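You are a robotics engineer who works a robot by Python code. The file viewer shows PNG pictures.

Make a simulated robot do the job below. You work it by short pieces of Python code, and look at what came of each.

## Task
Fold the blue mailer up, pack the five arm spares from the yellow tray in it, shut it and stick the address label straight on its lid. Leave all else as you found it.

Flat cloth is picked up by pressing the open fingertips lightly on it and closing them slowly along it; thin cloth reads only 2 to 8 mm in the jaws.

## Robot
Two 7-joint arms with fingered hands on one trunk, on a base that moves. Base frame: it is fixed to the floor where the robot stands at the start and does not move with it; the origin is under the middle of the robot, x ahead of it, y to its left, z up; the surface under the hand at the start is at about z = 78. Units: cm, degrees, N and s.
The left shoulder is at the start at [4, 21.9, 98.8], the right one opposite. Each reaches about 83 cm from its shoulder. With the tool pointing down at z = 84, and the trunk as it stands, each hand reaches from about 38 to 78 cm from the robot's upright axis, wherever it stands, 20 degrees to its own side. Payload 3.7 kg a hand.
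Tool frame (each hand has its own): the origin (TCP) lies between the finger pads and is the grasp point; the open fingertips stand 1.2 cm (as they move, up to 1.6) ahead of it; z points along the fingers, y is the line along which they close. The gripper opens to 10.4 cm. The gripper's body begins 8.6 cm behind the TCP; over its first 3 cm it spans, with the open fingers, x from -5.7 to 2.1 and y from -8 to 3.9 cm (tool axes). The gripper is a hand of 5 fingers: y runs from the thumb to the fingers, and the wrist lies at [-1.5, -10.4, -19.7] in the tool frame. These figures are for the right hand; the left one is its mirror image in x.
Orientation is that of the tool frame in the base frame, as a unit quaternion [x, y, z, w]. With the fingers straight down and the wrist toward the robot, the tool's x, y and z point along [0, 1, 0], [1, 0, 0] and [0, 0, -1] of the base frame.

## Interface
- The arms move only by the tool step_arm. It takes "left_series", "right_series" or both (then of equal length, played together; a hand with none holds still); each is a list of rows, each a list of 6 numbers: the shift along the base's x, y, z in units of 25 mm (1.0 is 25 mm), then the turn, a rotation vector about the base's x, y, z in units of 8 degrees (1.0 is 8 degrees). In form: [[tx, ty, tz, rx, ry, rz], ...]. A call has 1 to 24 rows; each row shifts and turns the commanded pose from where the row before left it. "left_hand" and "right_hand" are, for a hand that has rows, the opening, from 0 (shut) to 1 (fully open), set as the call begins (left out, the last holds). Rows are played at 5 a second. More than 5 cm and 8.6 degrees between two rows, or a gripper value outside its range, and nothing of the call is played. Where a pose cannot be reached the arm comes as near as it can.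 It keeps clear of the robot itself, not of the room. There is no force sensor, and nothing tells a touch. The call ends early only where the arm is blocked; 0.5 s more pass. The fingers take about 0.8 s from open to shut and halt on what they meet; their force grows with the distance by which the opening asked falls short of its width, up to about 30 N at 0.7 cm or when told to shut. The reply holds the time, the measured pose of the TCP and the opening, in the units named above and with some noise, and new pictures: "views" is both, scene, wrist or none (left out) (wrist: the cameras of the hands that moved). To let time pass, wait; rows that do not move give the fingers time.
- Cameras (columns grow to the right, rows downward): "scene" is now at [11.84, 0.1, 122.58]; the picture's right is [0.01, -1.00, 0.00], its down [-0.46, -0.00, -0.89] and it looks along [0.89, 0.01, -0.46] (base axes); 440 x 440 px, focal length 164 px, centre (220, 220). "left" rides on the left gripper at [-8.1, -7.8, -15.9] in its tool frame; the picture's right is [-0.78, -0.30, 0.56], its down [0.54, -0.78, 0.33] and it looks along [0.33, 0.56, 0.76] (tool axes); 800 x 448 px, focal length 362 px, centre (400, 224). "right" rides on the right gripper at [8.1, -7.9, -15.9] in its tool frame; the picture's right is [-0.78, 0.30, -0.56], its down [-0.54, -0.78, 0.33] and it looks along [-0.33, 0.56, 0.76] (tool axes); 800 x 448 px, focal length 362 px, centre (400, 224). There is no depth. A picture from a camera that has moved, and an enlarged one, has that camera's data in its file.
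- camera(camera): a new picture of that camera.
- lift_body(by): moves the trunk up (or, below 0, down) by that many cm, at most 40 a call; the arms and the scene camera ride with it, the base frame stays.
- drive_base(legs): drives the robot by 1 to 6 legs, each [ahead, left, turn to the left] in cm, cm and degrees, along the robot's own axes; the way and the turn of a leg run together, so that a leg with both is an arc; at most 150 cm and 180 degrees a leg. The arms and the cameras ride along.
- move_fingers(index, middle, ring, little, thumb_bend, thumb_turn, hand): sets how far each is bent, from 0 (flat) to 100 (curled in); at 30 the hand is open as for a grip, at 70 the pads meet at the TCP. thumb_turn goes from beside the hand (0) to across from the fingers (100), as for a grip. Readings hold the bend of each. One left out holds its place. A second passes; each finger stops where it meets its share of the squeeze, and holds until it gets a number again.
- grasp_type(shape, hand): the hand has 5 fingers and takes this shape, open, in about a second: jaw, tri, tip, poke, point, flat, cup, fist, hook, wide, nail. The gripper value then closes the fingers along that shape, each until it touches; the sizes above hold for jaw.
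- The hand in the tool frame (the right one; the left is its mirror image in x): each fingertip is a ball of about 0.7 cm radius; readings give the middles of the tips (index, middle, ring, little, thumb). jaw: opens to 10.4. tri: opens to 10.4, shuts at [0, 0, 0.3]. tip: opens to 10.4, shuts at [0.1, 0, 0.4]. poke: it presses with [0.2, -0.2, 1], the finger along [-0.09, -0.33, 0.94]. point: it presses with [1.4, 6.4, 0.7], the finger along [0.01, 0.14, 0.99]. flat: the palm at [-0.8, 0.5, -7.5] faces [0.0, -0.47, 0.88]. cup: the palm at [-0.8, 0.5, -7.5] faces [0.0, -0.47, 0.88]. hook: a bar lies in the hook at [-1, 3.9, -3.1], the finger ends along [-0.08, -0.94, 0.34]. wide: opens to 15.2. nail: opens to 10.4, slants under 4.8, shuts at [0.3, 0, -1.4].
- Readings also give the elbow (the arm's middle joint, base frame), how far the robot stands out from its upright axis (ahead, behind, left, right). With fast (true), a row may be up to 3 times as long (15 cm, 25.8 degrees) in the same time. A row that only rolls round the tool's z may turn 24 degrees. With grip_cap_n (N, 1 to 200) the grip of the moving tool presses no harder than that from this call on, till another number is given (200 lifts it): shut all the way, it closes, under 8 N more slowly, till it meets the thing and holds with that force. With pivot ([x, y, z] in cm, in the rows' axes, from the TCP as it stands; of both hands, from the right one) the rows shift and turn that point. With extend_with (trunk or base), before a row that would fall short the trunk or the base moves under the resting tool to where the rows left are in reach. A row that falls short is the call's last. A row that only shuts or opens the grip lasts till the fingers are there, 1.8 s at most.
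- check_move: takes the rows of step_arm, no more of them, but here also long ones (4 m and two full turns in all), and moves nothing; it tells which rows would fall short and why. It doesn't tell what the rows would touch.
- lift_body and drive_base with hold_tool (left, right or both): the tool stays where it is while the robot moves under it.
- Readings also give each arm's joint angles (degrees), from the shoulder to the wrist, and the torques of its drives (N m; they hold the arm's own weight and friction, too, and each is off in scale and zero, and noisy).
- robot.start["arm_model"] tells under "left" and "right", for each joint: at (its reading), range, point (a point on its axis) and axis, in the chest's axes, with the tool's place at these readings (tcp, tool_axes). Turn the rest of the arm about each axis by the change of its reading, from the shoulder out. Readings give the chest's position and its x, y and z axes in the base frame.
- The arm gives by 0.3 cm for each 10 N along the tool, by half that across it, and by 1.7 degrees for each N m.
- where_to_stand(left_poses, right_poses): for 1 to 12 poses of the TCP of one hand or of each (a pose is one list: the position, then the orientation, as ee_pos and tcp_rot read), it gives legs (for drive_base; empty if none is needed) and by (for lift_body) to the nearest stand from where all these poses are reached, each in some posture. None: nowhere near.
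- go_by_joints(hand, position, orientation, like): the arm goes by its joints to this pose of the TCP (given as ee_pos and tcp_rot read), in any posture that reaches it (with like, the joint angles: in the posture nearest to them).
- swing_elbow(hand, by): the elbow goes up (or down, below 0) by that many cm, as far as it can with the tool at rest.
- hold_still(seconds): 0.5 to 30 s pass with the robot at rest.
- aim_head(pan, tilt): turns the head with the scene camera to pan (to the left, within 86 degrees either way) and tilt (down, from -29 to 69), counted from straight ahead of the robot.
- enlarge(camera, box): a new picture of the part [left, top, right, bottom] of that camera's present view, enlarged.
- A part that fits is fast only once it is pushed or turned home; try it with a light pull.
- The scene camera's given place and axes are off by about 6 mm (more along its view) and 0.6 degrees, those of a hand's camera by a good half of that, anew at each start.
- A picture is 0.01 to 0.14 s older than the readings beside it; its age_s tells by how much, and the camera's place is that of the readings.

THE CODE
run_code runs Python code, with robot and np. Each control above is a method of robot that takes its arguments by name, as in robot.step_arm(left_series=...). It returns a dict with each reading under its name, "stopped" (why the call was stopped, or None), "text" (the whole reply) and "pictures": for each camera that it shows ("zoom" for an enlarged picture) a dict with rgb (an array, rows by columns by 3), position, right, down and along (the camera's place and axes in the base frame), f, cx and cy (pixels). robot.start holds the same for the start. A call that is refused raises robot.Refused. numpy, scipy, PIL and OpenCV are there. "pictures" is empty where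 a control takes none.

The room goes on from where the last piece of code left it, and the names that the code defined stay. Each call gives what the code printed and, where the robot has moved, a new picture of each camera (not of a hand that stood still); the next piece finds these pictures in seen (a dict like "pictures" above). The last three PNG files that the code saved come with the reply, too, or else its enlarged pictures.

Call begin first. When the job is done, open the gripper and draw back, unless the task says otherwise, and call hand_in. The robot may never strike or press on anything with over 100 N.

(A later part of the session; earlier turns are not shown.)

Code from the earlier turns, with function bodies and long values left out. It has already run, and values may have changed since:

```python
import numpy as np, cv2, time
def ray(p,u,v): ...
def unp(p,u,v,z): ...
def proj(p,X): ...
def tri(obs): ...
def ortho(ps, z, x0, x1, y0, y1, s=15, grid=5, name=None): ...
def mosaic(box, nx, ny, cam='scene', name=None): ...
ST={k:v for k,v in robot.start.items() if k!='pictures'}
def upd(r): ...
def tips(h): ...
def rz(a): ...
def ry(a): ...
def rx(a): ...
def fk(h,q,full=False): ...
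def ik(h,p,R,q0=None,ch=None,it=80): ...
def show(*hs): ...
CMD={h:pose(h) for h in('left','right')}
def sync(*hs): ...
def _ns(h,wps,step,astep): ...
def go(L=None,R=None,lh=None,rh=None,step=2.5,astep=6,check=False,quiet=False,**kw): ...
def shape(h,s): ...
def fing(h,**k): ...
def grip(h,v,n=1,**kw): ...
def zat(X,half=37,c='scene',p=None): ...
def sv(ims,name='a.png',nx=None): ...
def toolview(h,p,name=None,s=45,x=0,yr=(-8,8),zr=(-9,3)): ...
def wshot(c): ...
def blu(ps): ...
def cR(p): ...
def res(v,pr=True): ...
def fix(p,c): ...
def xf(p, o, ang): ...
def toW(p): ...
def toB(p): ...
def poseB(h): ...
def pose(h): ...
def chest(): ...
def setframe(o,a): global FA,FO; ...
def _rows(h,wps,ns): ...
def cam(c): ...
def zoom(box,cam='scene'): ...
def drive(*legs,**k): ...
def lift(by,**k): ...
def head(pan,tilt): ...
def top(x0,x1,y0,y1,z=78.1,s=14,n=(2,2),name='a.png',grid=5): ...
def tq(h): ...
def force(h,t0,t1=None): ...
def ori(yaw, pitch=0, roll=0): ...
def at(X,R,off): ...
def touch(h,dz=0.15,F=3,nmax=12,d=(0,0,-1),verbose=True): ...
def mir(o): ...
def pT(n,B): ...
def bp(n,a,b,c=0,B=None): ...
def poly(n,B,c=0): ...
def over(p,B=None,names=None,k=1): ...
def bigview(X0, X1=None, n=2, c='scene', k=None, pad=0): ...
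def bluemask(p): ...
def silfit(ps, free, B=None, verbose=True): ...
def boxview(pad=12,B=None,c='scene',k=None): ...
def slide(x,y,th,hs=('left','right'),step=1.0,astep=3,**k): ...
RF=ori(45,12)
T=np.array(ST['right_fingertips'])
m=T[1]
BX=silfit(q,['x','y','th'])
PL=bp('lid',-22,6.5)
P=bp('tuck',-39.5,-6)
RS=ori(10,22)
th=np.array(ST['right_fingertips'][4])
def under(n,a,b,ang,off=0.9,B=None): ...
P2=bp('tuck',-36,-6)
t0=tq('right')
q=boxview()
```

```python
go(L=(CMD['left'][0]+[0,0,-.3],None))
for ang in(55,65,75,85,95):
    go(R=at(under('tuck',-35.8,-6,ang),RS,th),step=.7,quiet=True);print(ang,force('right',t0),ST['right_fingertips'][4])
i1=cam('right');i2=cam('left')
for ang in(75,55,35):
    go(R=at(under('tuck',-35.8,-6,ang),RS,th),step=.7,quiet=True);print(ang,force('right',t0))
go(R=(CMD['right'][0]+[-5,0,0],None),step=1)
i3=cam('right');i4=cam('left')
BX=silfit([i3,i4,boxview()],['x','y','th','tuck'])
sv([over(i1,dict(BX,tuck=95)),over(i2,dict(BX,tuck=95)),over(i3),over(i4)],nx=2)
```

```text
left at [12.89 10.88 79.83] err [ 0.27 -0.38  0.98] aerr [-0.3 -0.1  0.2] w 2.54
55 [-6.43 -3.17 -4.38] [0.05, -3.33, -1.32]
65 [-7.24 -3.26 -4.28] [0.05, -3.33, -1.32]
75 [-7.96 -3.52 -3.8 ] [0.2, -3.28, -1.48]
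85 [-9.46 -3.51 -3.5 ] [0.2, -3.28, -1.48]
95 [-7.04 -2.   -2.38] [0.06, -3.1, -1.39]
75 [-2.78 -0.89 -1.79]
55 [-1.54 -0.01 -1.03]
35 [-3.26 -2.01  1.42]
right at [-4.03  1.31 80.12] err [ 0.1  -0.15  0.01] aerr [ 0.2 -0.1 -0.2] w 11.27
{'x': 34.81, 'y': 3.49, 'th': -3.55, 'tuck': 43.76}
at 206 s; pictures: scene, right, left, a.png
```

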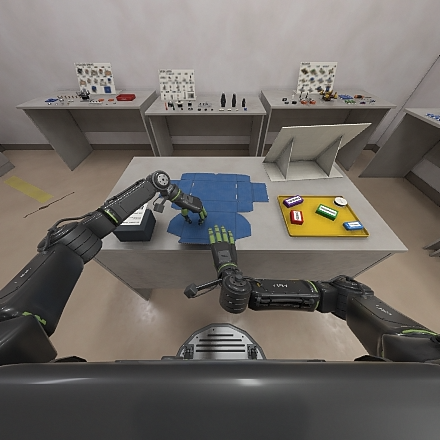

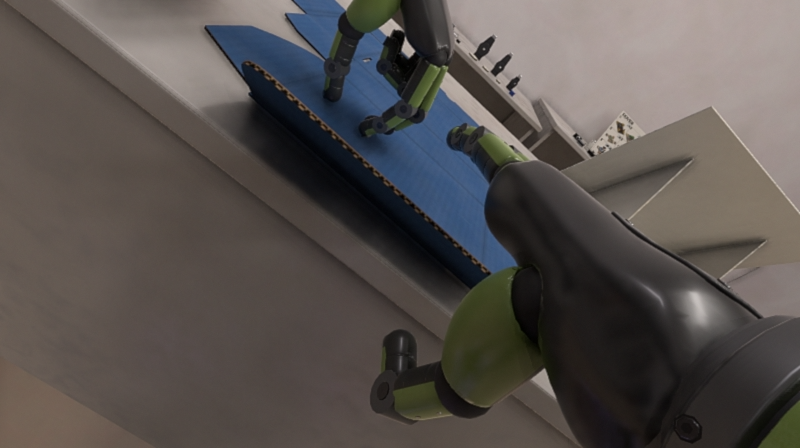

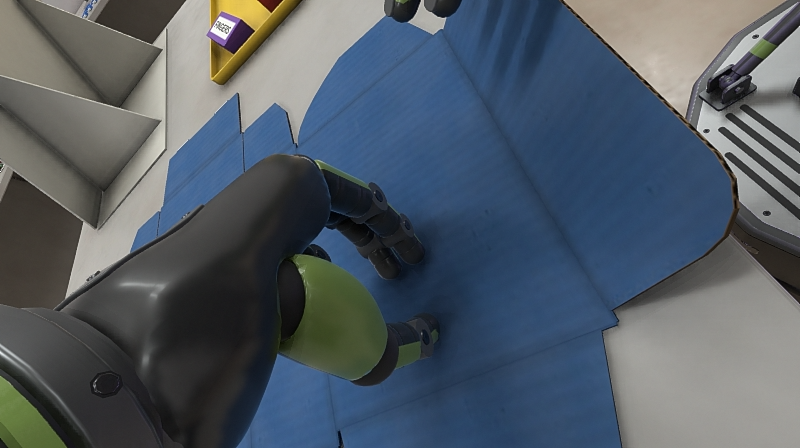

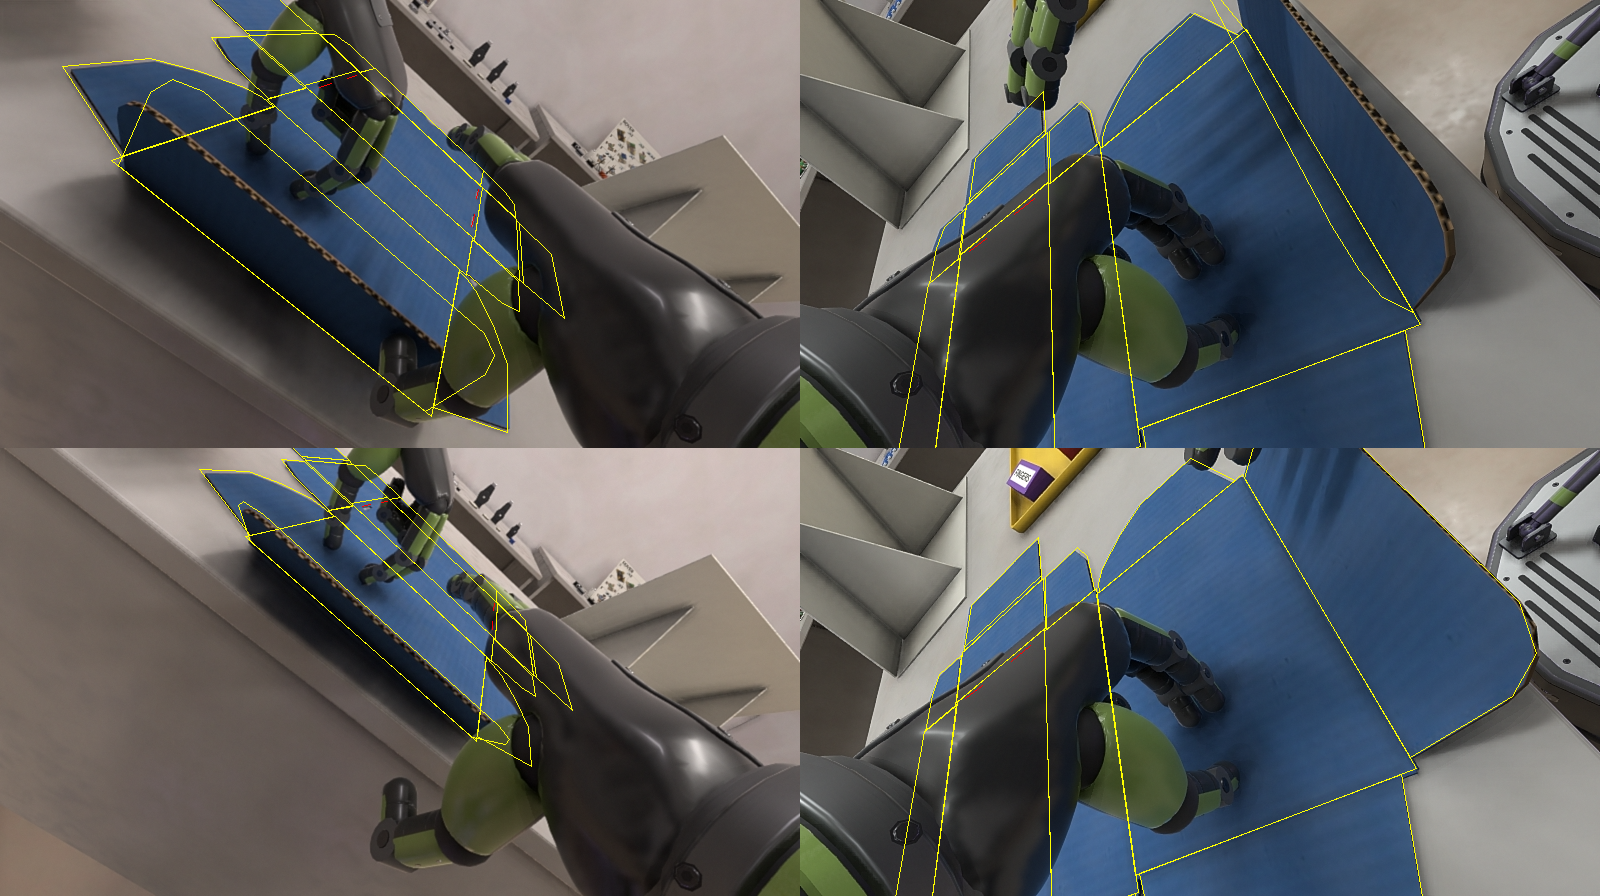

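```python
go(R=(CMD['right'][0]+[-4,-4,6],ori(25,30)),L=(CMD['left'][0]+[0,0,3],None))
shape('right','tip');grip('right',0)
PL=bp('lid',-26,0);print(PL)
go(L=([PL[0],PL[1],80.5],ori(-90)))
tL=tq('left')
go(L=([PL[0],PL[1],78.6],None),step=.5);print('FL',force('left',tL))
RP=ori(25,30);ix=np.array(ST['right_fingertips'][0])
def arc(h,n,a,b,angs,R,off,gap=0.9,t0=None,step=.7,B=None):
    for ang in angs:
        Rr=R(ang) if callable(R) else R
        ok=go(**{h[0].upper():at(under(n,a,b,ang,gap,B),Rr,off)},step=step,quiet=True)
        print(ang,'F',force(h,t0) if t0 is not None else '','err',pose(h)[0]-CMD[h][0])
        if not ok:return False
    return True
P=under('tuck',-35.8,0,44,1.0)
go(R=[at(P+[-5,0,0],RP,ix),at(P+[-1.5,0,0],RP,ix)],step=1.5)
t0=tq('right');print(tips('right'))
sv([cam('left'),cam('right')])
```

```text
left at [12.67 11.02 82.05] err [ 0.05 -0.24  0.2 ] aerr [0.1 0.  0. ] w 2.61
right at [-8.02 -2.58 86.22] err [ 0.1  -0.03  0.11] aerr [ 0.1 -0.3 -0.1] w 11.27
right tip [29.0, 90.0, 93.0, 93.0, 35.0, 99.0] [[-0.03, 5.98, 0.16], [-0.9, -0.26, -4.24], [-2.49, -0.69, -5.25], [-3.74, -0.86, -5.76], [-0.01, -5.75, 0.22]]
right w 0.02 [70.0, 93.0, 95.0, 96.0, 70.0, 100.0] [[0.2, 0.24, 0.3], [-0.9, -0.33, -4.71], [-2.5, -0.7, -5.5], [-3.6, -0.82, -6.23], [0.05, -0.96, 0.45]]
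[ 8.86  5.1  78.15]
left at [ 8.76  5.05 80.62] err [-0.1  -0.05  0.12] aerr [0.1 0.  0. ] w 2.61
left at [ 8.95  4.91 79.5 ] err [ 0.09 -0.19  0.9 ] aerr [-0.1 -0.1  0.1] w 2.67
FL [-2.16  1.79 11.95]
right at [-0.3   5.64 81.15] err [-0.13 -0.17 -0.19] aerr [ 0.1 -0.3 -0.1] w 0.02
[[-2.74  5.22 80.83]
 [-2.62  3.74 85.94]
 [-2.58  1.88 86.43]
 [-2.4   0.56 86.82]
 [ 0.52  5.32 82.18]]
at 219 s; pictures: scene, right, left, a.png
```

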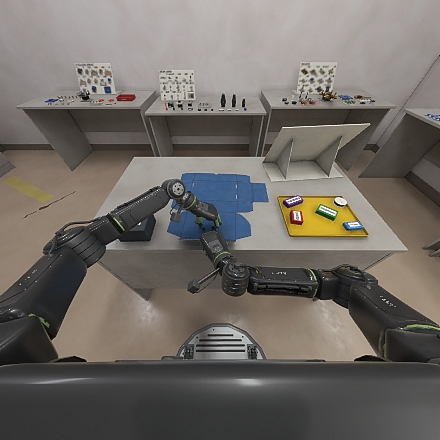

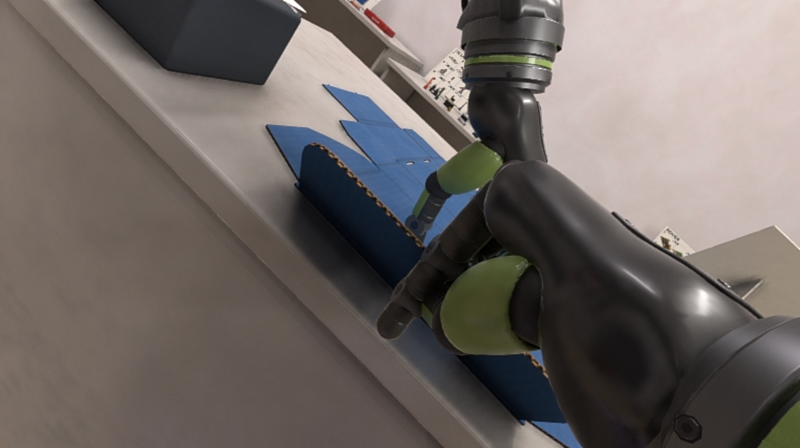

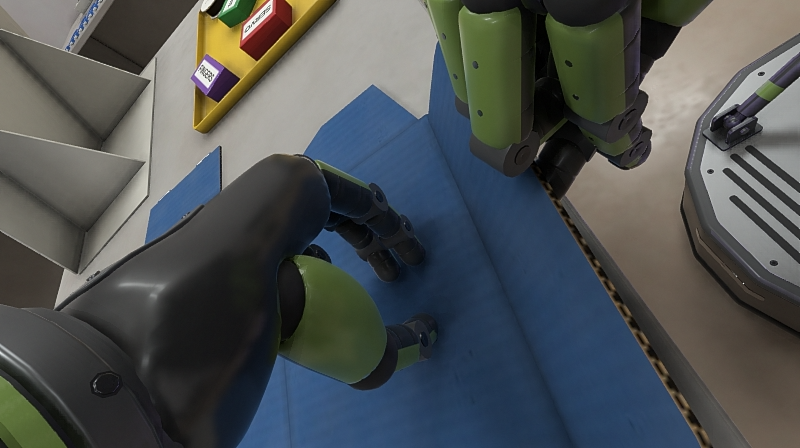

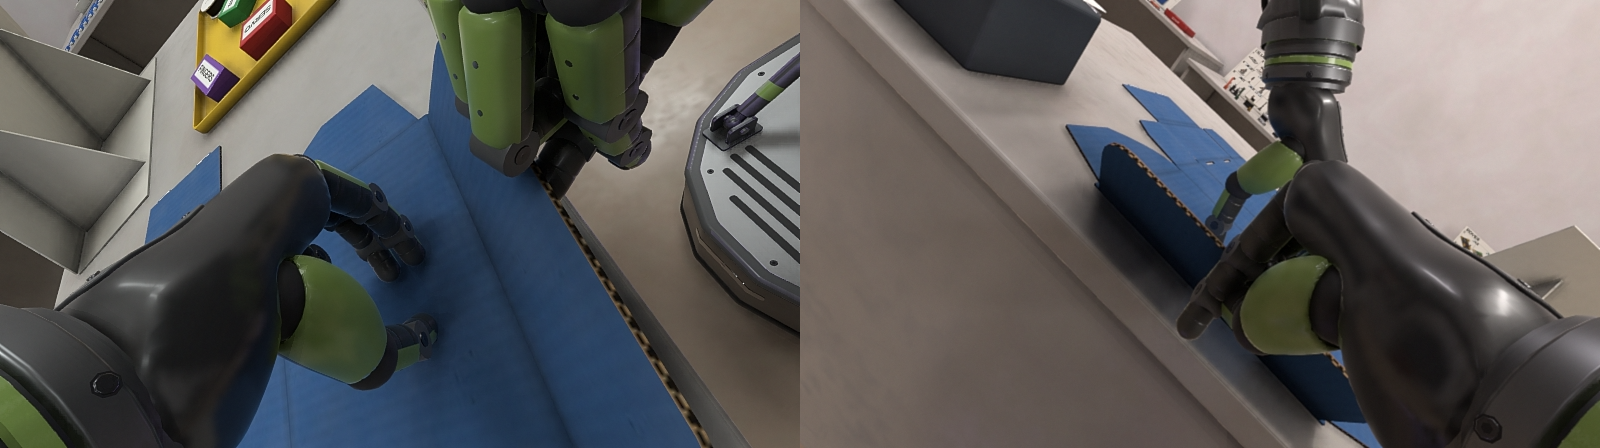

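```python
go(R=(CMD['right'][0]+[-6,-2,1],None),step=1.5)
def spatula(h,fl=0):
    upd(robot.grasp_type(shape='nail',hand=h))
    upd(robot.step_arm(**{h+'_series':[[0]*6]*4,h+'_hand':0.44}))
    upd(robot.move_fingers(hand=h,index=fl,middle=fl,ring=fl,little=fl));upd(robot.hold_still(seconds=1.0))
    print(h,'spatula',ST[h+'_bend'],ST[h+'_fingertips'][4]);return np.array([0,-3.1,-1.45])
go(R=(CMD['right'][0]+[-4,-3,5],None))
th=spatula('right')
go(L=(CMD['left'][0]+[0,0,3],None))
def refit(free,cams=('left','right'),name='a.png',scene=True,B=None):
    global BX
    ps=[cam(c) for c in cams]+([boxview(B=B)] if scene else [])
    BX=silfit(ps,free,B);ims=[over(p) for p in ps]
    if scene and len(ps)>1:
        w=np.vstack([np.array(i) for i in ims[:-1]]);sv([w,ims[-1]],name)
    else: sv(ims,name)
    return ps
ps=refit(['x','y','th','tuck'])
```

```text
right at [-6.26  3.75 82.26] err [-0.09 -0.06 -0.08] aerr [ 0.1 -0.3 -0.1] w 0.02
right at [-10.19   0.89  87.31] err [-0.02  0.08 -0.03] aerr [ 0.1 -0.3 -0.1] w 0.02
right spatula [9.0, 31.0, 40.0, 51.0, 40.0, 100.0] [0.13, -3.05, -1.41]
left at [ 8.86  5.08 81.63] err [ 0.   -0.02  0.03] aerr [0.1 0.  0.1] w 2.52
{'x': 34.77, 'y': 3.51, 'th': -3.15, 'tuck': 44.66}
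at 229 s; pictures: scene, right, left, a.png
```

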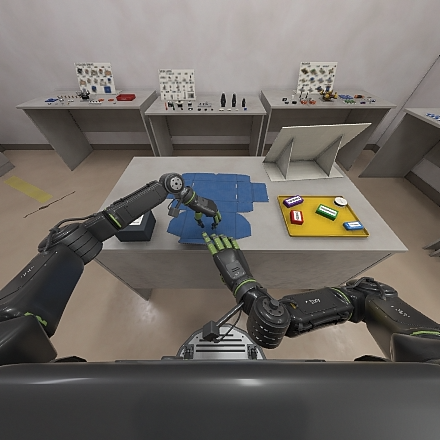

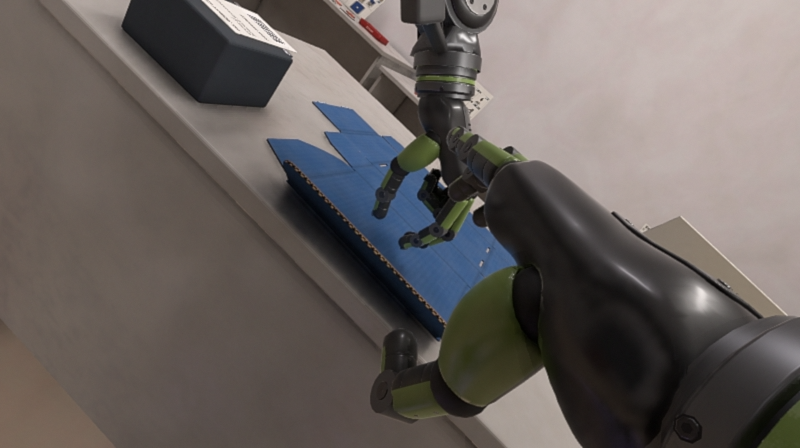

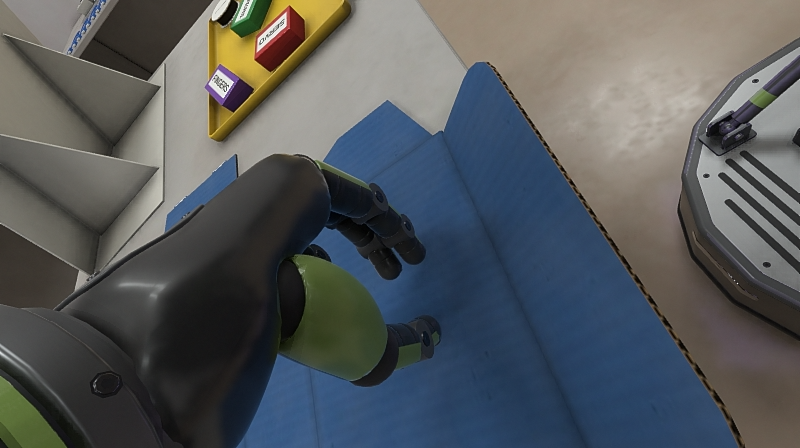

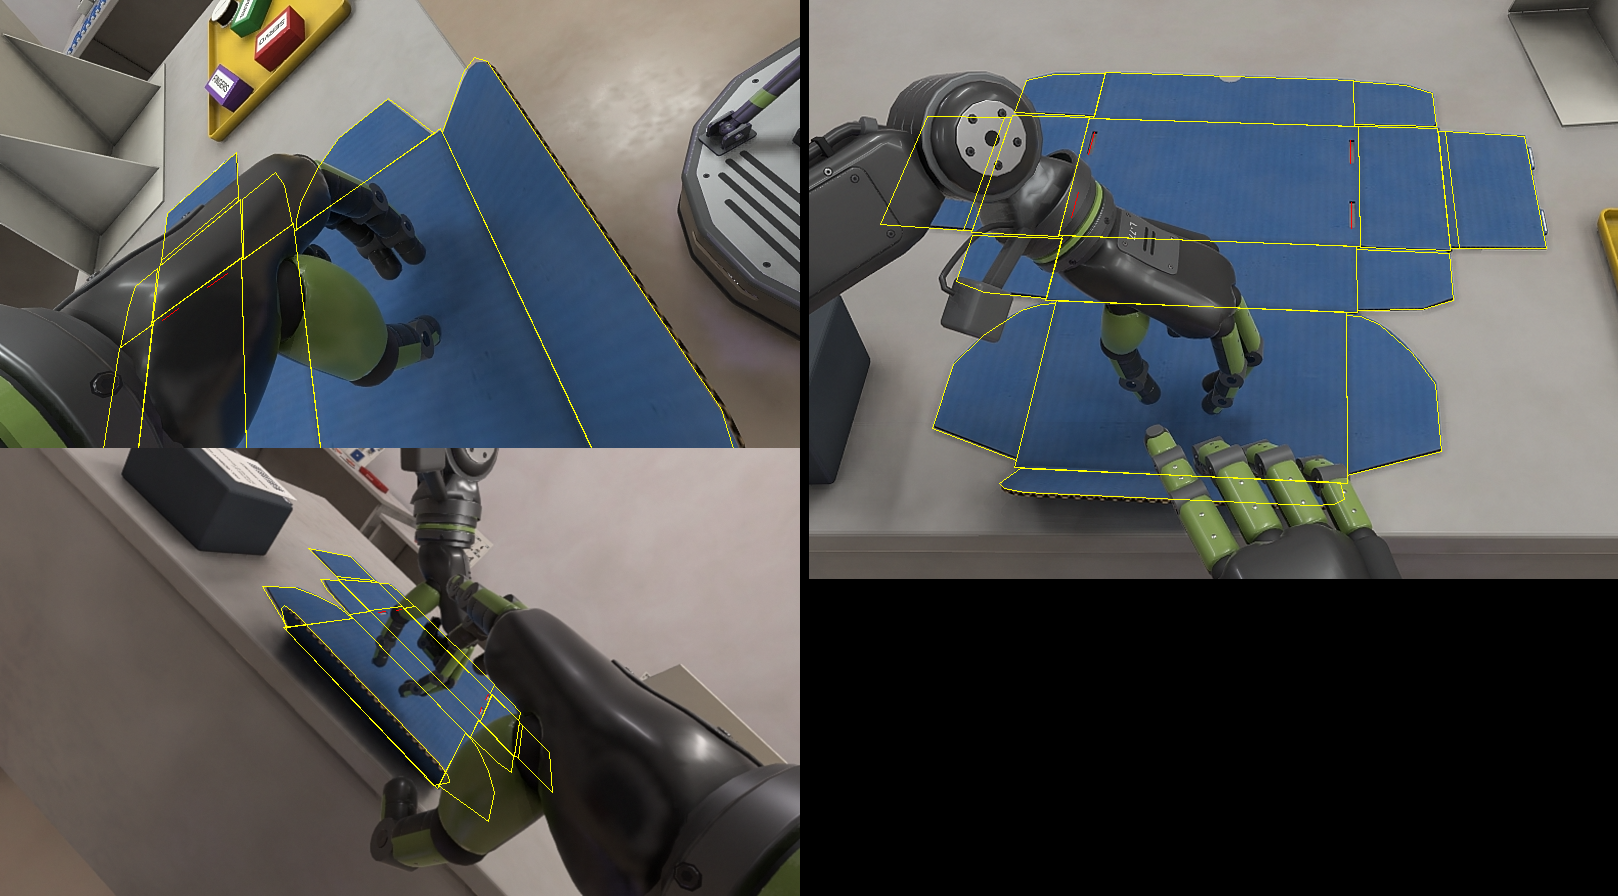

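```python
def settle(h,n=6):
    for i in range(n):
        b=np.array(ST[h+'_bend']);upd(robot.hold_still(seconds=.7))
        if np.abs(b-ST[h+'_bend']).max()<2:break
def spatula(h,fl=0):
    upd(robot.grasp_type(shape='nail',hand=h))
    upd(robot.step_arm(**{h+'_series':[[0]*6]*4,h+'_hand':0.44}))
    upd(robot.move_fingers(hand=h,index=fl,middle=fl,ring=fl,little=fl));settle(h)
    print(h,'spatula',ST[h+'_bend'],ST[h+'_fingertips'][4]);return np.array([0,-3.1,-1.45])
settle('right');print(ST['right_bend'])
PL=bp('lid',-26,5.5)
go(L=([PL[0],PL[1],80.5],ori(-90)));tL=tq('left')
go(L=([PL[0],PL[1],78.3],None),step=.5);print('FL',force('left',tL))
RS=ori(-3,22)
P=under('tuck',-35.8,-3.5,44,1.0)
go(R=[at(P+[-5,0,0],RS,th),at(P+[-1,0,-.3],RS,th)],step=1.5)
t0=tq('right')
arc('right','tuck',-35.8,-3.5,[45,55,65,75,85,95,105],RS,th,t0=t0)
Bh=silfit([cam('left'),cam('right')],['x','y','th','tuck'],dict(BX,tuck=100));sv([over(cam('left'),Bh),over(cam('right'),Bh)])
```

```text
[0.0, 0.0, 0.0, 1.0, 38.0, 100.0]
left at [ 9.11 10.51 80.52] err [-0.    0.08  0.02] aerr [ 0.  -0.1  0. ] w 2.51
left at [ 9.34 10.33 79.44] err [ 0.23 -0.1   1.14] aerr [ 0.2 -0.3  0.1] w 2.64
FL [-2.2   2.93 18.16]
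right at [ 1.86  1.74 80.55] err [-0.13 -0.02  0.02] aerr [-0.1 -0.2  0.1] w 11.33
45 F [-2.1  -1.41  0.2 ] err [-0.01  0.   -0.02]
55 F [-2.34  0.05 -1.77] err [-0.03 -0.15 -0.01]
65 F [-4.17 -0.36 -1.48] err [-0.03 -0.1  -0.15]
75 F [-4.53 -0.99 -2.91] err [-0.21 -0.06 -0.19]
85 F [-7.07 -1.82 -2.67] err [-0.08 -0.13 -0.2 ]
95 F [-8.73 -1.54 -2.12] err [-0.18 -0.17 -0.03]
105 F [-8.51 -2.11 -2.39] err [-0.11 -0.17 -0.04]
{'x': 35.21, 'y': 3.88, 'th': -1.82, 'tuck': 96.12}
at 244 s; pictures: scene, right, left, a.png
```

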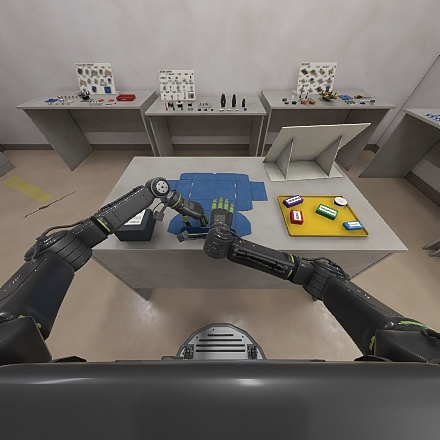

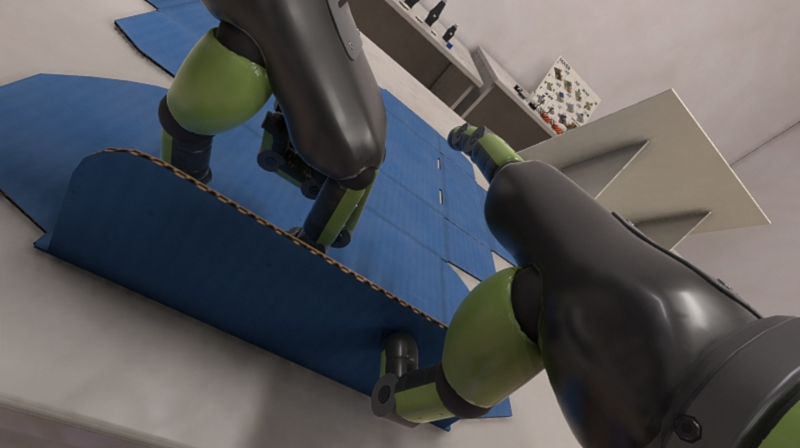

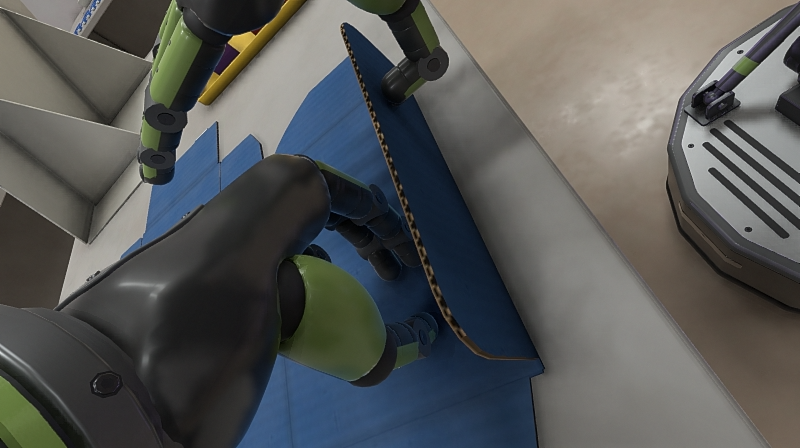

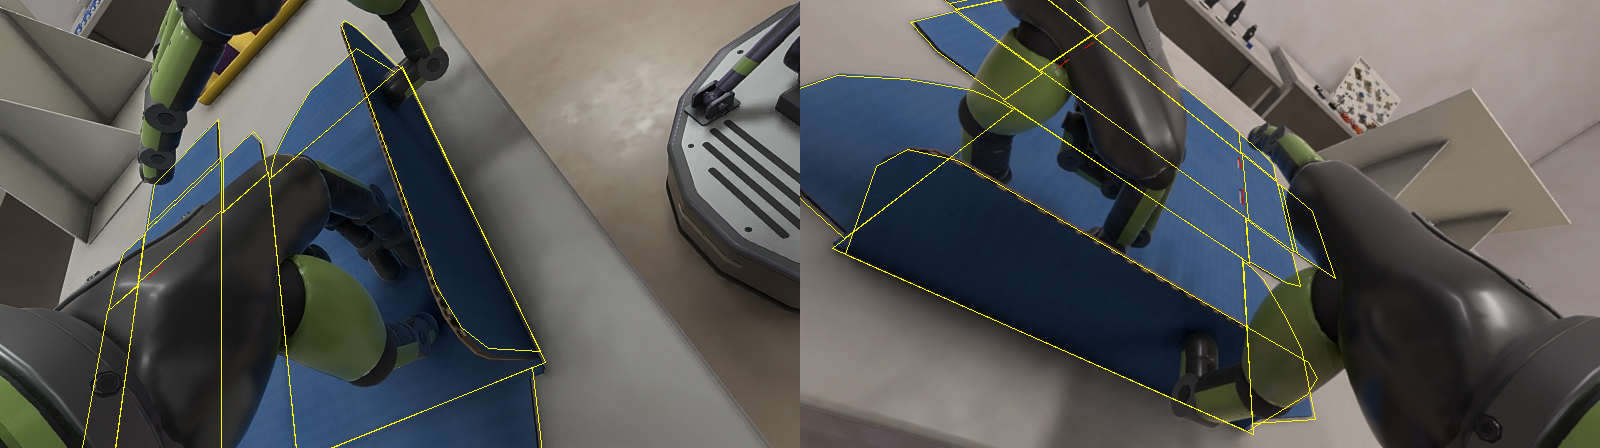

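```python
arc('right','tuck',-35.8,-3.5,[114],RS,th,t0=t0)
Bh=silfit([cam('left'),cam('right')],['x','y','th','tuck'],dict(Bh,tuck=100))
arc('right','tuck',-35.8,-3.5,[100,90,80,65],RS,th,t0=t0)
go(R=(CMD['right'][0]+[-3,0,1],None),step=1.5)
BX=Bh
ps=refit(['x','y','th','tuck'],scene=False,B=dict(Bh,tuck=75))
upd(robot.hold_still(seconds=10))
ps=refit(['x','y','th','tuck'],scene=False)
```

```text
114 F [-8.73 -2.75 -1.41] err [-0.22  0.02  0.05]
{'x': 35.35, 'y': 4.03, 'th': -1.52, 'tuck': 104.74}
100 F [-3.95 -1.32 -0.75] err [-0.01 -0.06  0.05]
90 F [-2.82 -0.88 -1.57] err [-0.14 -0.18  0.13]
80 F [-3.87 -1.26  0.7 ] err [-0.1   0.06  0.09]
65 F [-2.56 -0.6   0.39] err [-0.1  -0.18  0.1 ]
right at [ 1.29  1.54 83.11] err [-0.11 -0.15 -0.14] aerr [ 0.1 -0.3  0.1] w 11.26
{'x': 35.21, 'y': 3.96, 'th': -1.6, 'tuck': 67.56}
{'x': 35.16, 'y': 3.95, 'th': -1.72, 'tuck': 67.96}
at 260 s; pictures: scene, right, a.png
```

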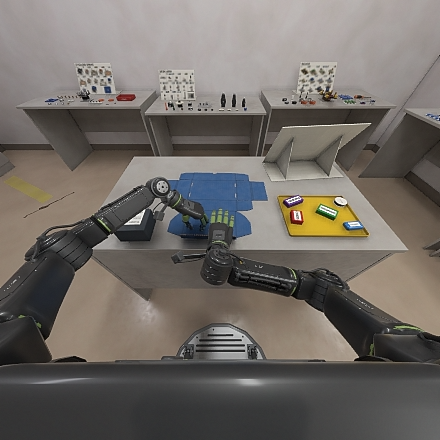

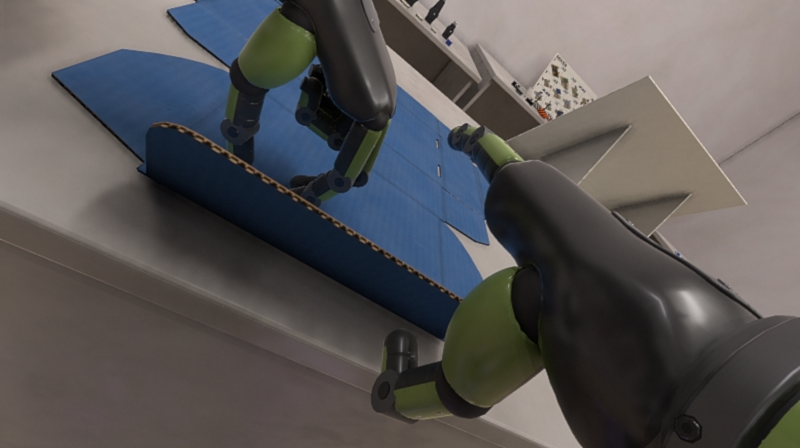

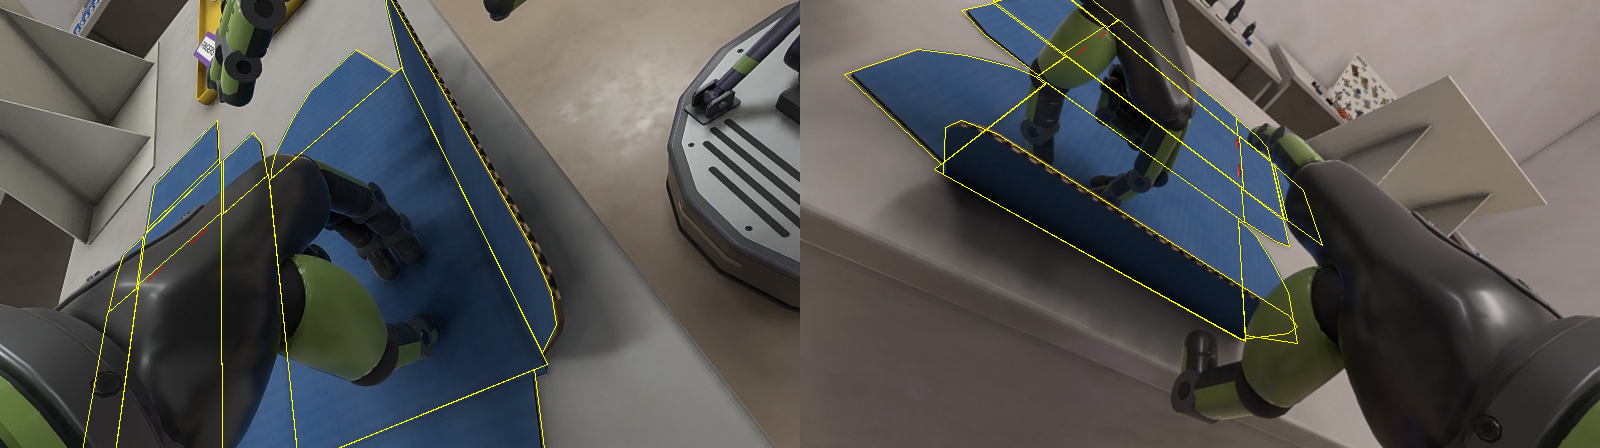

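```python
B1=silfit([i1,i2],['x','y','th','tuck'],dict(BX,x=34.9,y=3.5,th=-3.5,tuck=75))
sv([over(i1,B1),over(i2,B1)])
```

```text
{'x': 34.88, 'y': 3.51, 'th': -3.16, 'tuck': 70.94}
at 260 s; pictures: a.png
```

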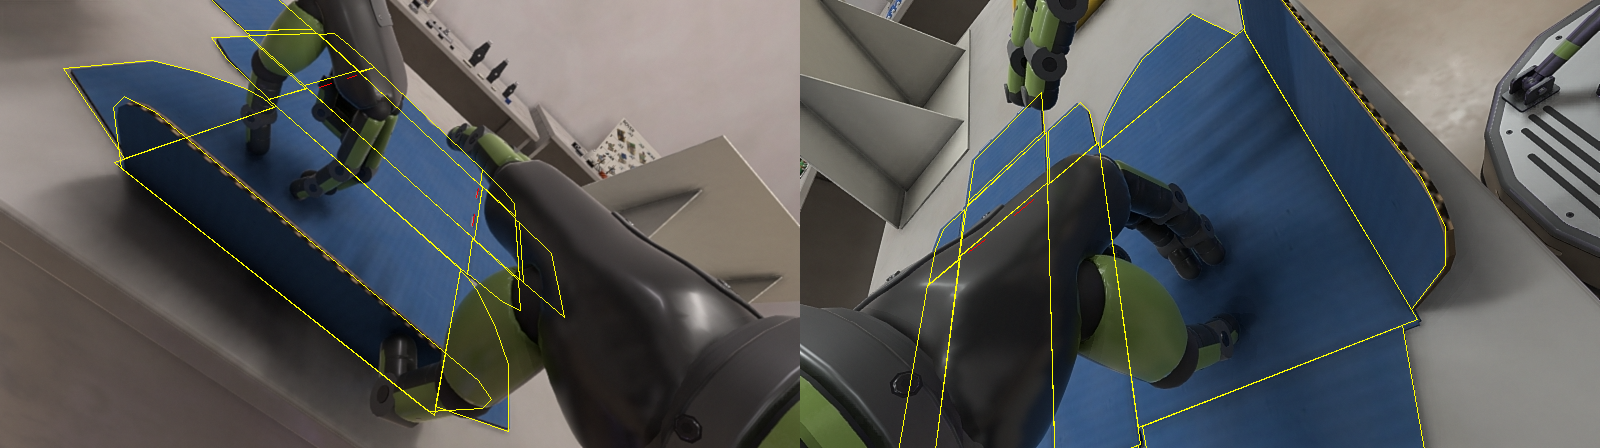

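```python
go(R=[(CMD['right'][0]+[-2,-3,8],None),([0,-25,100],ori(45))],L=(CMD['left'][0]+[0,0,10],None))
shape('left','jaw');grip('left',1,n=3)
P=bp('lid',-28.2,0);RL=ori(-90+BX['th'])
go(L=[([P[0],P[1],86],RL),([P[0],P[1],80.3],RL)],step=1.5)
P=bp('lid',-30.1,0);go(L=([P[0],P[1],80.3],RL),step=.6)
print(tips('left'))
slide(27,3.2,-6,hs=['left'])
ps=refit(['x','y','th'],cams=())
```

```text
left at [ 9.15 10.34 88.36] err [ 0.04 -0.09  0.06] aerr [ 0.2 -0.1  0. ] w 2.67
right at [ -0.04 -25.09 100.04] err [-0.04 -0.09  0.04] aerr [ 0.   0.1 -0.2] w 11.26
left jaw [31.0, 31.0, 36.0, 43.0, 35.0, 98.0] [[-0.61, 5.94, 0.26], [1.08, 5.8, 0.33], [2.76, 5.12, 0.24], [4.43, 4.57, -1.38], [-0.05, -5.96, 0.2]]
left w 9.76 [30.0, 30.0, 30.0, 31.0, 35.0, 97.0] [[-0.61, 5.94, 0.26], [1.08, 5.93, 0.42], [2.76, 5.92, -0.03], [4.36, 5.73, -1.9], [0.04, -6.03, 0.05]]
left at [ 6.92  4.68 80.33] err [-0.05 -0.11  0.03] aerr [0.3 0.2 0.2] w 9.76
left at [ 5.07  4.81 80.17] err [-0.   -0.04 -0.13] aerr [0.5 0.1 0.4] w 9.76
[[ 4.27 -1.11 79.77]
 [ 6.01 -1.14 79.7 ]
 [ 7.69 -1.18 80.15]
 [ 9.3  -1.04 82.01]
 [ 5.25 10.84 80.17]]
left at [-2.94  6.27 80.35] err [-0.01 -0.08  0.05] aerr [ 0.1 -0.1  0. ] w 9.75
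{'x': 26.75, 'y': 3.3, 'th': -6.55}
at 276 s; pictures: scene, right, left, a.png
```

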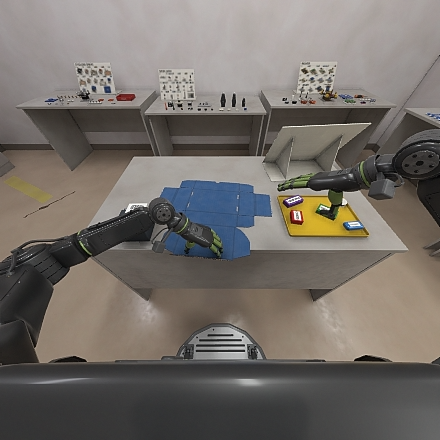

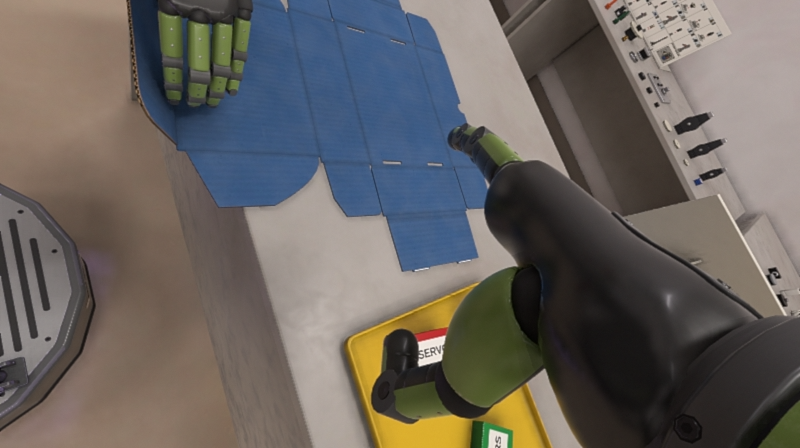

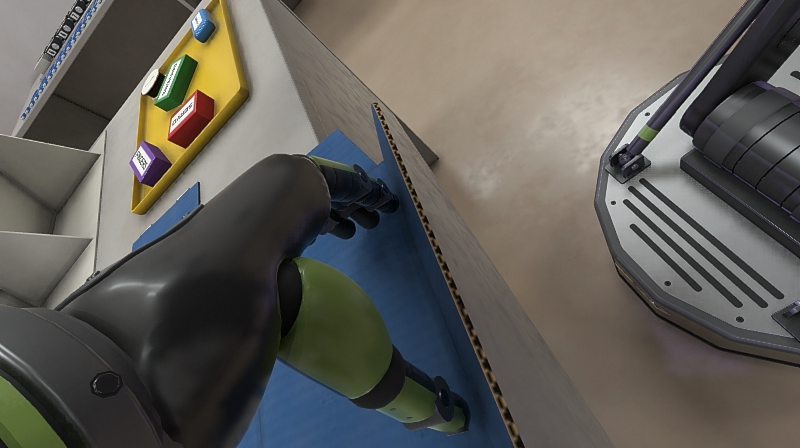

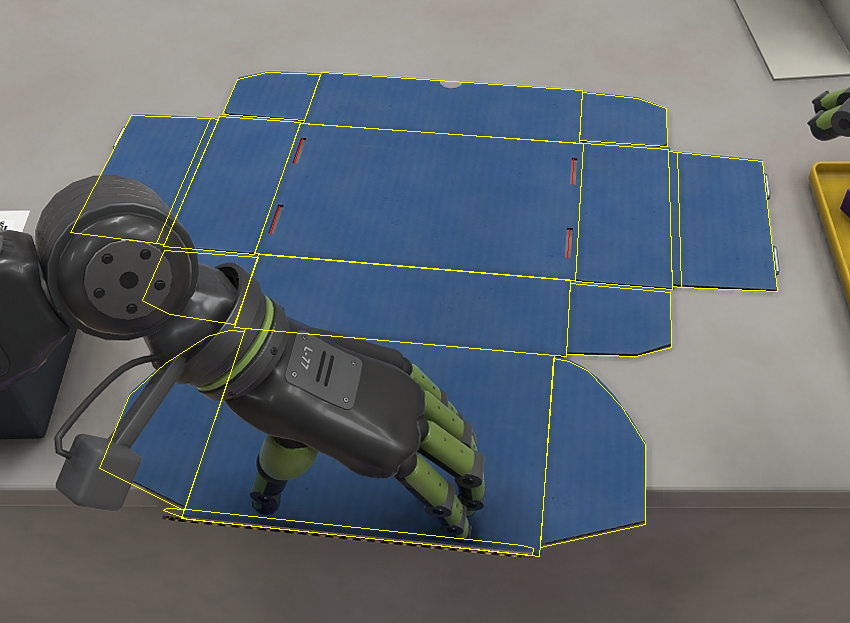

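```python
slide(20.2,2.3,-8,hs=['left'])
go(L=(CMD['left'][0]+[2.5,0,1],None),step=1)
drive([6,0,0],hold_tool='both')
shape('right','hook');settle('right');print(ST['right_bend'],ST['right_fingertips'])
go(R=([22,-8,98],ori(25)))
ps=refit(['x','y','th'],cams=('right',));show()
```

```text
left at [-9.34  6.03 80.49] err [ 0.06 -0.07  0.19] aerr [0.2 0.1 0.2] w 9.65
left at [-7.03  6.14 81.4 ] err [-0.13  0.04  0.1 ] aerr [0.3 0.1 0.2] w 9.49
robot [2.23, -8.75, -5.3] chest W [-36.18   0.08 113.83]
right hook [58.0, 51.0, 53.0, 60.0, 73.0, 12.0] [[0.86, 3.36, -1.59], [-1.07, 3.91, -0.86], [-2.81, 3.64, -1.33], [-4.83, 2.63, -2.81], [5.0, 4.96, -4.24]]
[59.0, 53.0, 58.0, 67.0, 73.0, 14.0] [[0.87, 3.3, -1.64], [-1.13, 3.72, -1.03], [-2.84, 3.09, -1.6], [-4.57, 2.17, -3.08], [4.79, 4.87, -4.16]]
right at [21.87 -7.94 98.05] err [-0.13  0.06  0.05] aerr [ 0.  -0.2 -0.1] w 3.99
{'x': 20.18, 'y': 3.12, 'th': -6.77}
left p [-6.94  6.05 81.43] z [-0.    0.01 -1.  ] y [-0.13 -0.99 -0.01] w 9.49 q [ 50  46 -72 126  77 -62 -27] elb [28.5, 32.79, 99.52]
right p [21.87 -7.94 98.05] z [ 0.  0. -1.] y [0.91 0.42 0.  ] w 3.99 q [ 67  23 -47  90  49 -87  23] elb [30.89, -44.28, 103.55]
at 296 s; pictures: scene, right, left, a.png
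```

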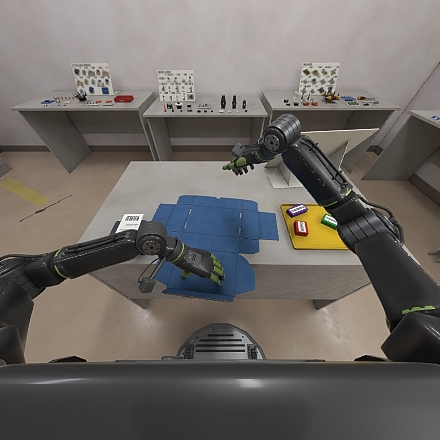

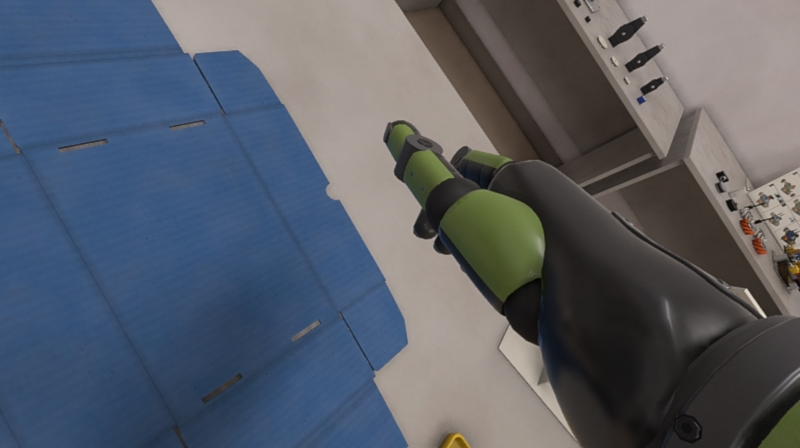

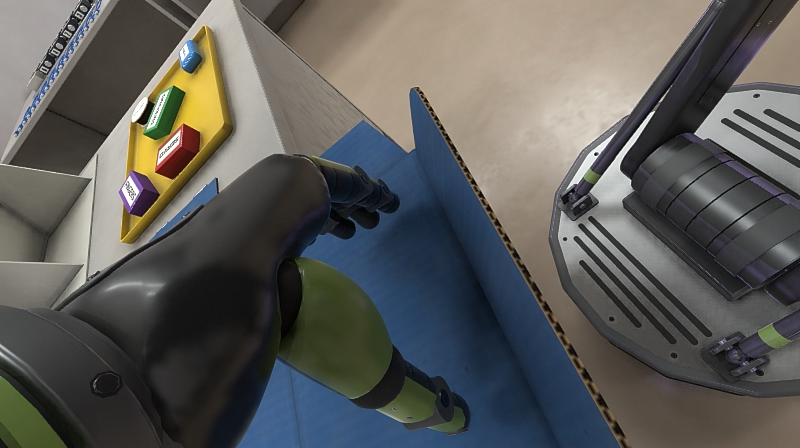

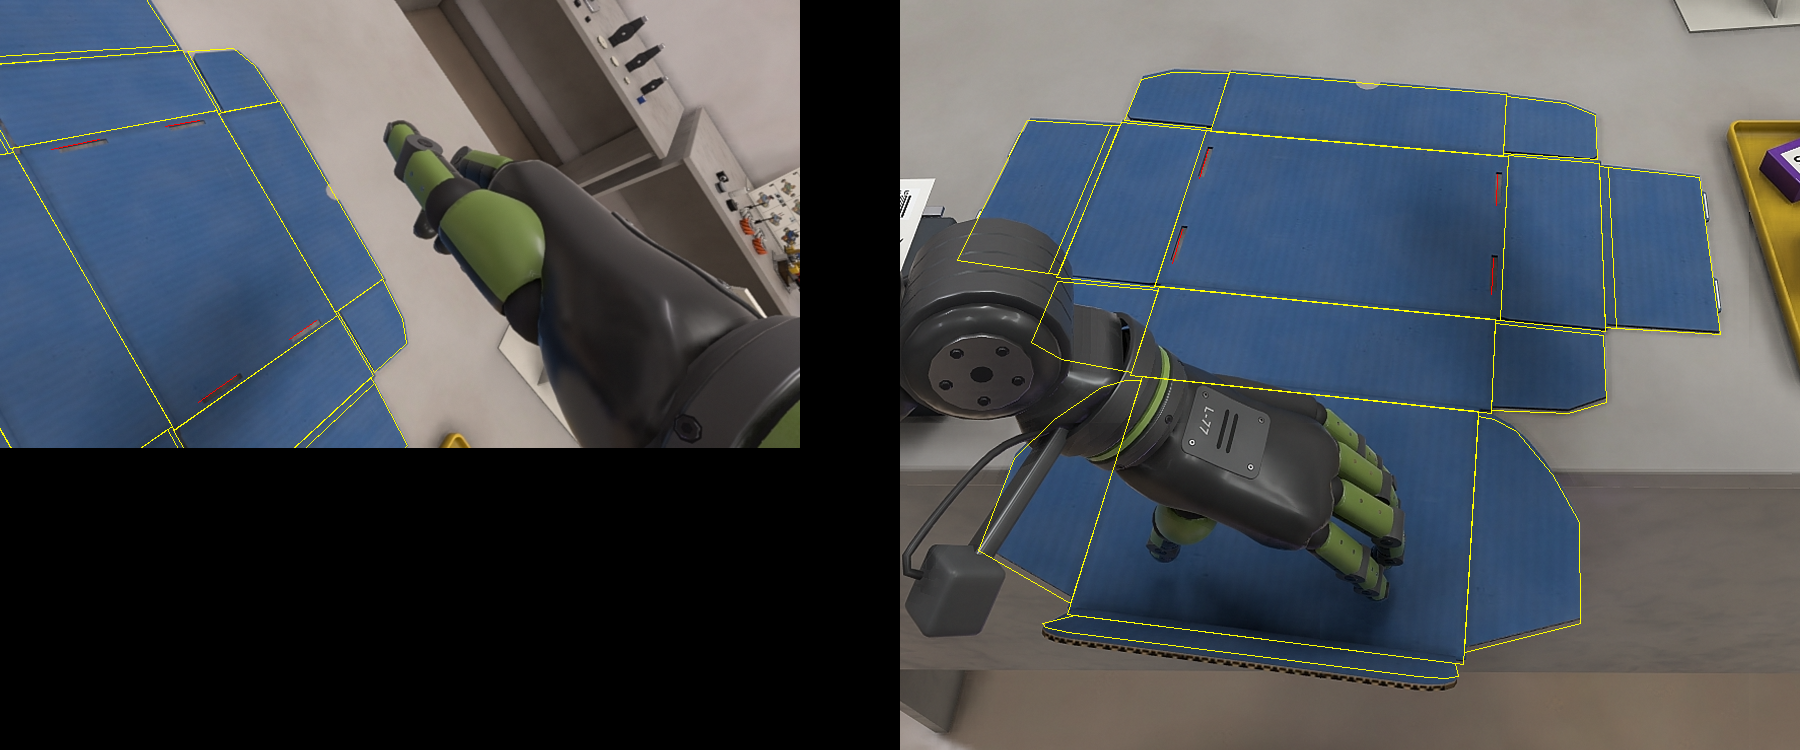

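```python
grip('right',1,n=4);settle('right');print(ST['right_bend'],ST['right_fingertips'])
hk=np.array(ST['right_fingertips'][1]);RH=ori(-3,-8)
P=bp('front',18,-5)
go(R=[at([P[0],P[1],88],RH,hk),at([P[0],P[1],79.2],RH,hk)],check=True)
```

```text
right w 3.99 [59.0, 53.0, 58.0, 67.0, 73.0, 13.0] [[0.87, 3.3, -1.64], [-1.13, 3.72, -1.03], [-2.84, 3.09, -1.6], [-4.57, 2.17, -3.08], [4.79, 4.87, -4.16]]
[59.0, 53.0, 58.0, 67.0, 73.0, 13.0] [[0.87, 3.3, -1.64], [-1.13, 3.72, -1.03], [-2.84, 3.09, -1.6], [-4.57, 2.17, -3.08], [4.79, 4.87, -4.16]]
right hand would fall short: row 8, 9, 11 (row 8: the arm is stretched; short by 2.0 cm and 0.0 degrees; the last pose is in reach with the trunk moved by -10.0 cm; with extend_with the robot looks for a place from which the rows are in reach)
right fingertips at the last pose, as now bent (base frame): [[75.4, -17.5, 79.9], [75.5, -19.4, 79.3], [74.7, -21.0, 80.0], [73.8, -22.7, 81.5], [77.9, -13.7, 82.2]]
at 301 s; pictures: scene
```

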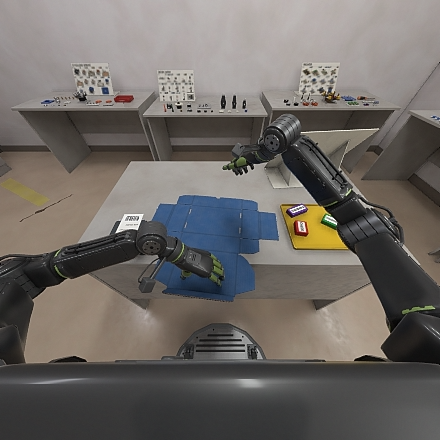

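```python
drive([3,0,0],hold_tool='both');lift(-4,hold_tool='both')
RH=ori(-3,-3)
P=bp('front',17.8,-5)
go(R=[at([P[0],P[1],88],RH,hk),at([P[0],P[1],79.2],RH,hk)],check=True)
go(R=[at([P[0],P[1],88],RH,hk),at([P[0],P[1],79.1],RH,hk)],step=2)
print(tips('right'));show()
PL=bp('lid',-27.5,0);RL=ori(-90+BX['th'])
go(L=([PL[0],PL[1],79.6],RL),step=.6);tL=tq('left')
go(L=([PL[0],PL[1],78.0],RL),step=.3);print(force('left',tL))
sv([cam('right'),boxview()])
```

```text
robot [5.16, -8.4, -5.1] chest W [-33.33   0.07 113.82]
chest W [-33.36   0.07 110.13]
every row is in reach
right fingertips at the last pose, as now bent (base frame): [[75.3, -17.5, 79.8], [75.4, -19.4, 79.2], [74.6, -21.0, 79.8], [73.5, -22.7, 81.3], [77.6, -13.7, 82.2]]
right at [33.49 -2.72 78.28] err [-0.07 -0.1   0.01] aerr [-0.1  0.2 -0. ] w 3.99
[[36.92 -2.03 79.73]
 [37.2  -4.05 79.11]
 [36.51 -5.72 79.71]
 [35.59 -7.4  81.25]
 [38.83  1.8  82.15]]
left p [-7.15  6.23 81.48] z [-0.    0.01 -1.  ] y [-0.13 -0.99 -0.01] w 9.49 q [ 52  48 -69 135  78 -66 -19] elb [31.23, 33.47, 96.81]
right p [33.49 -2.72 78.28] z [-0.06  0.   -1.  ] y [ 1.   -0.05 -0.06] w 3.99 q [ 65   1 -56  48  26 -69  44] elb [36.14, -32.45, 97.44]
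left at [-7.09  6.33 79.54] err [ 0.04 -0.03 -0.06] aerr [ 0.1  0.1 -0. ] w 9.49
left at [-7.06  6.28 77.93] err [ 0.07 -0.08 -0.07] aerr [-0.2  0.1 -0. ] w 9.49
[0.87 0.72 3.85]
at 320 s; pictures: scene, right, left, a.png
```

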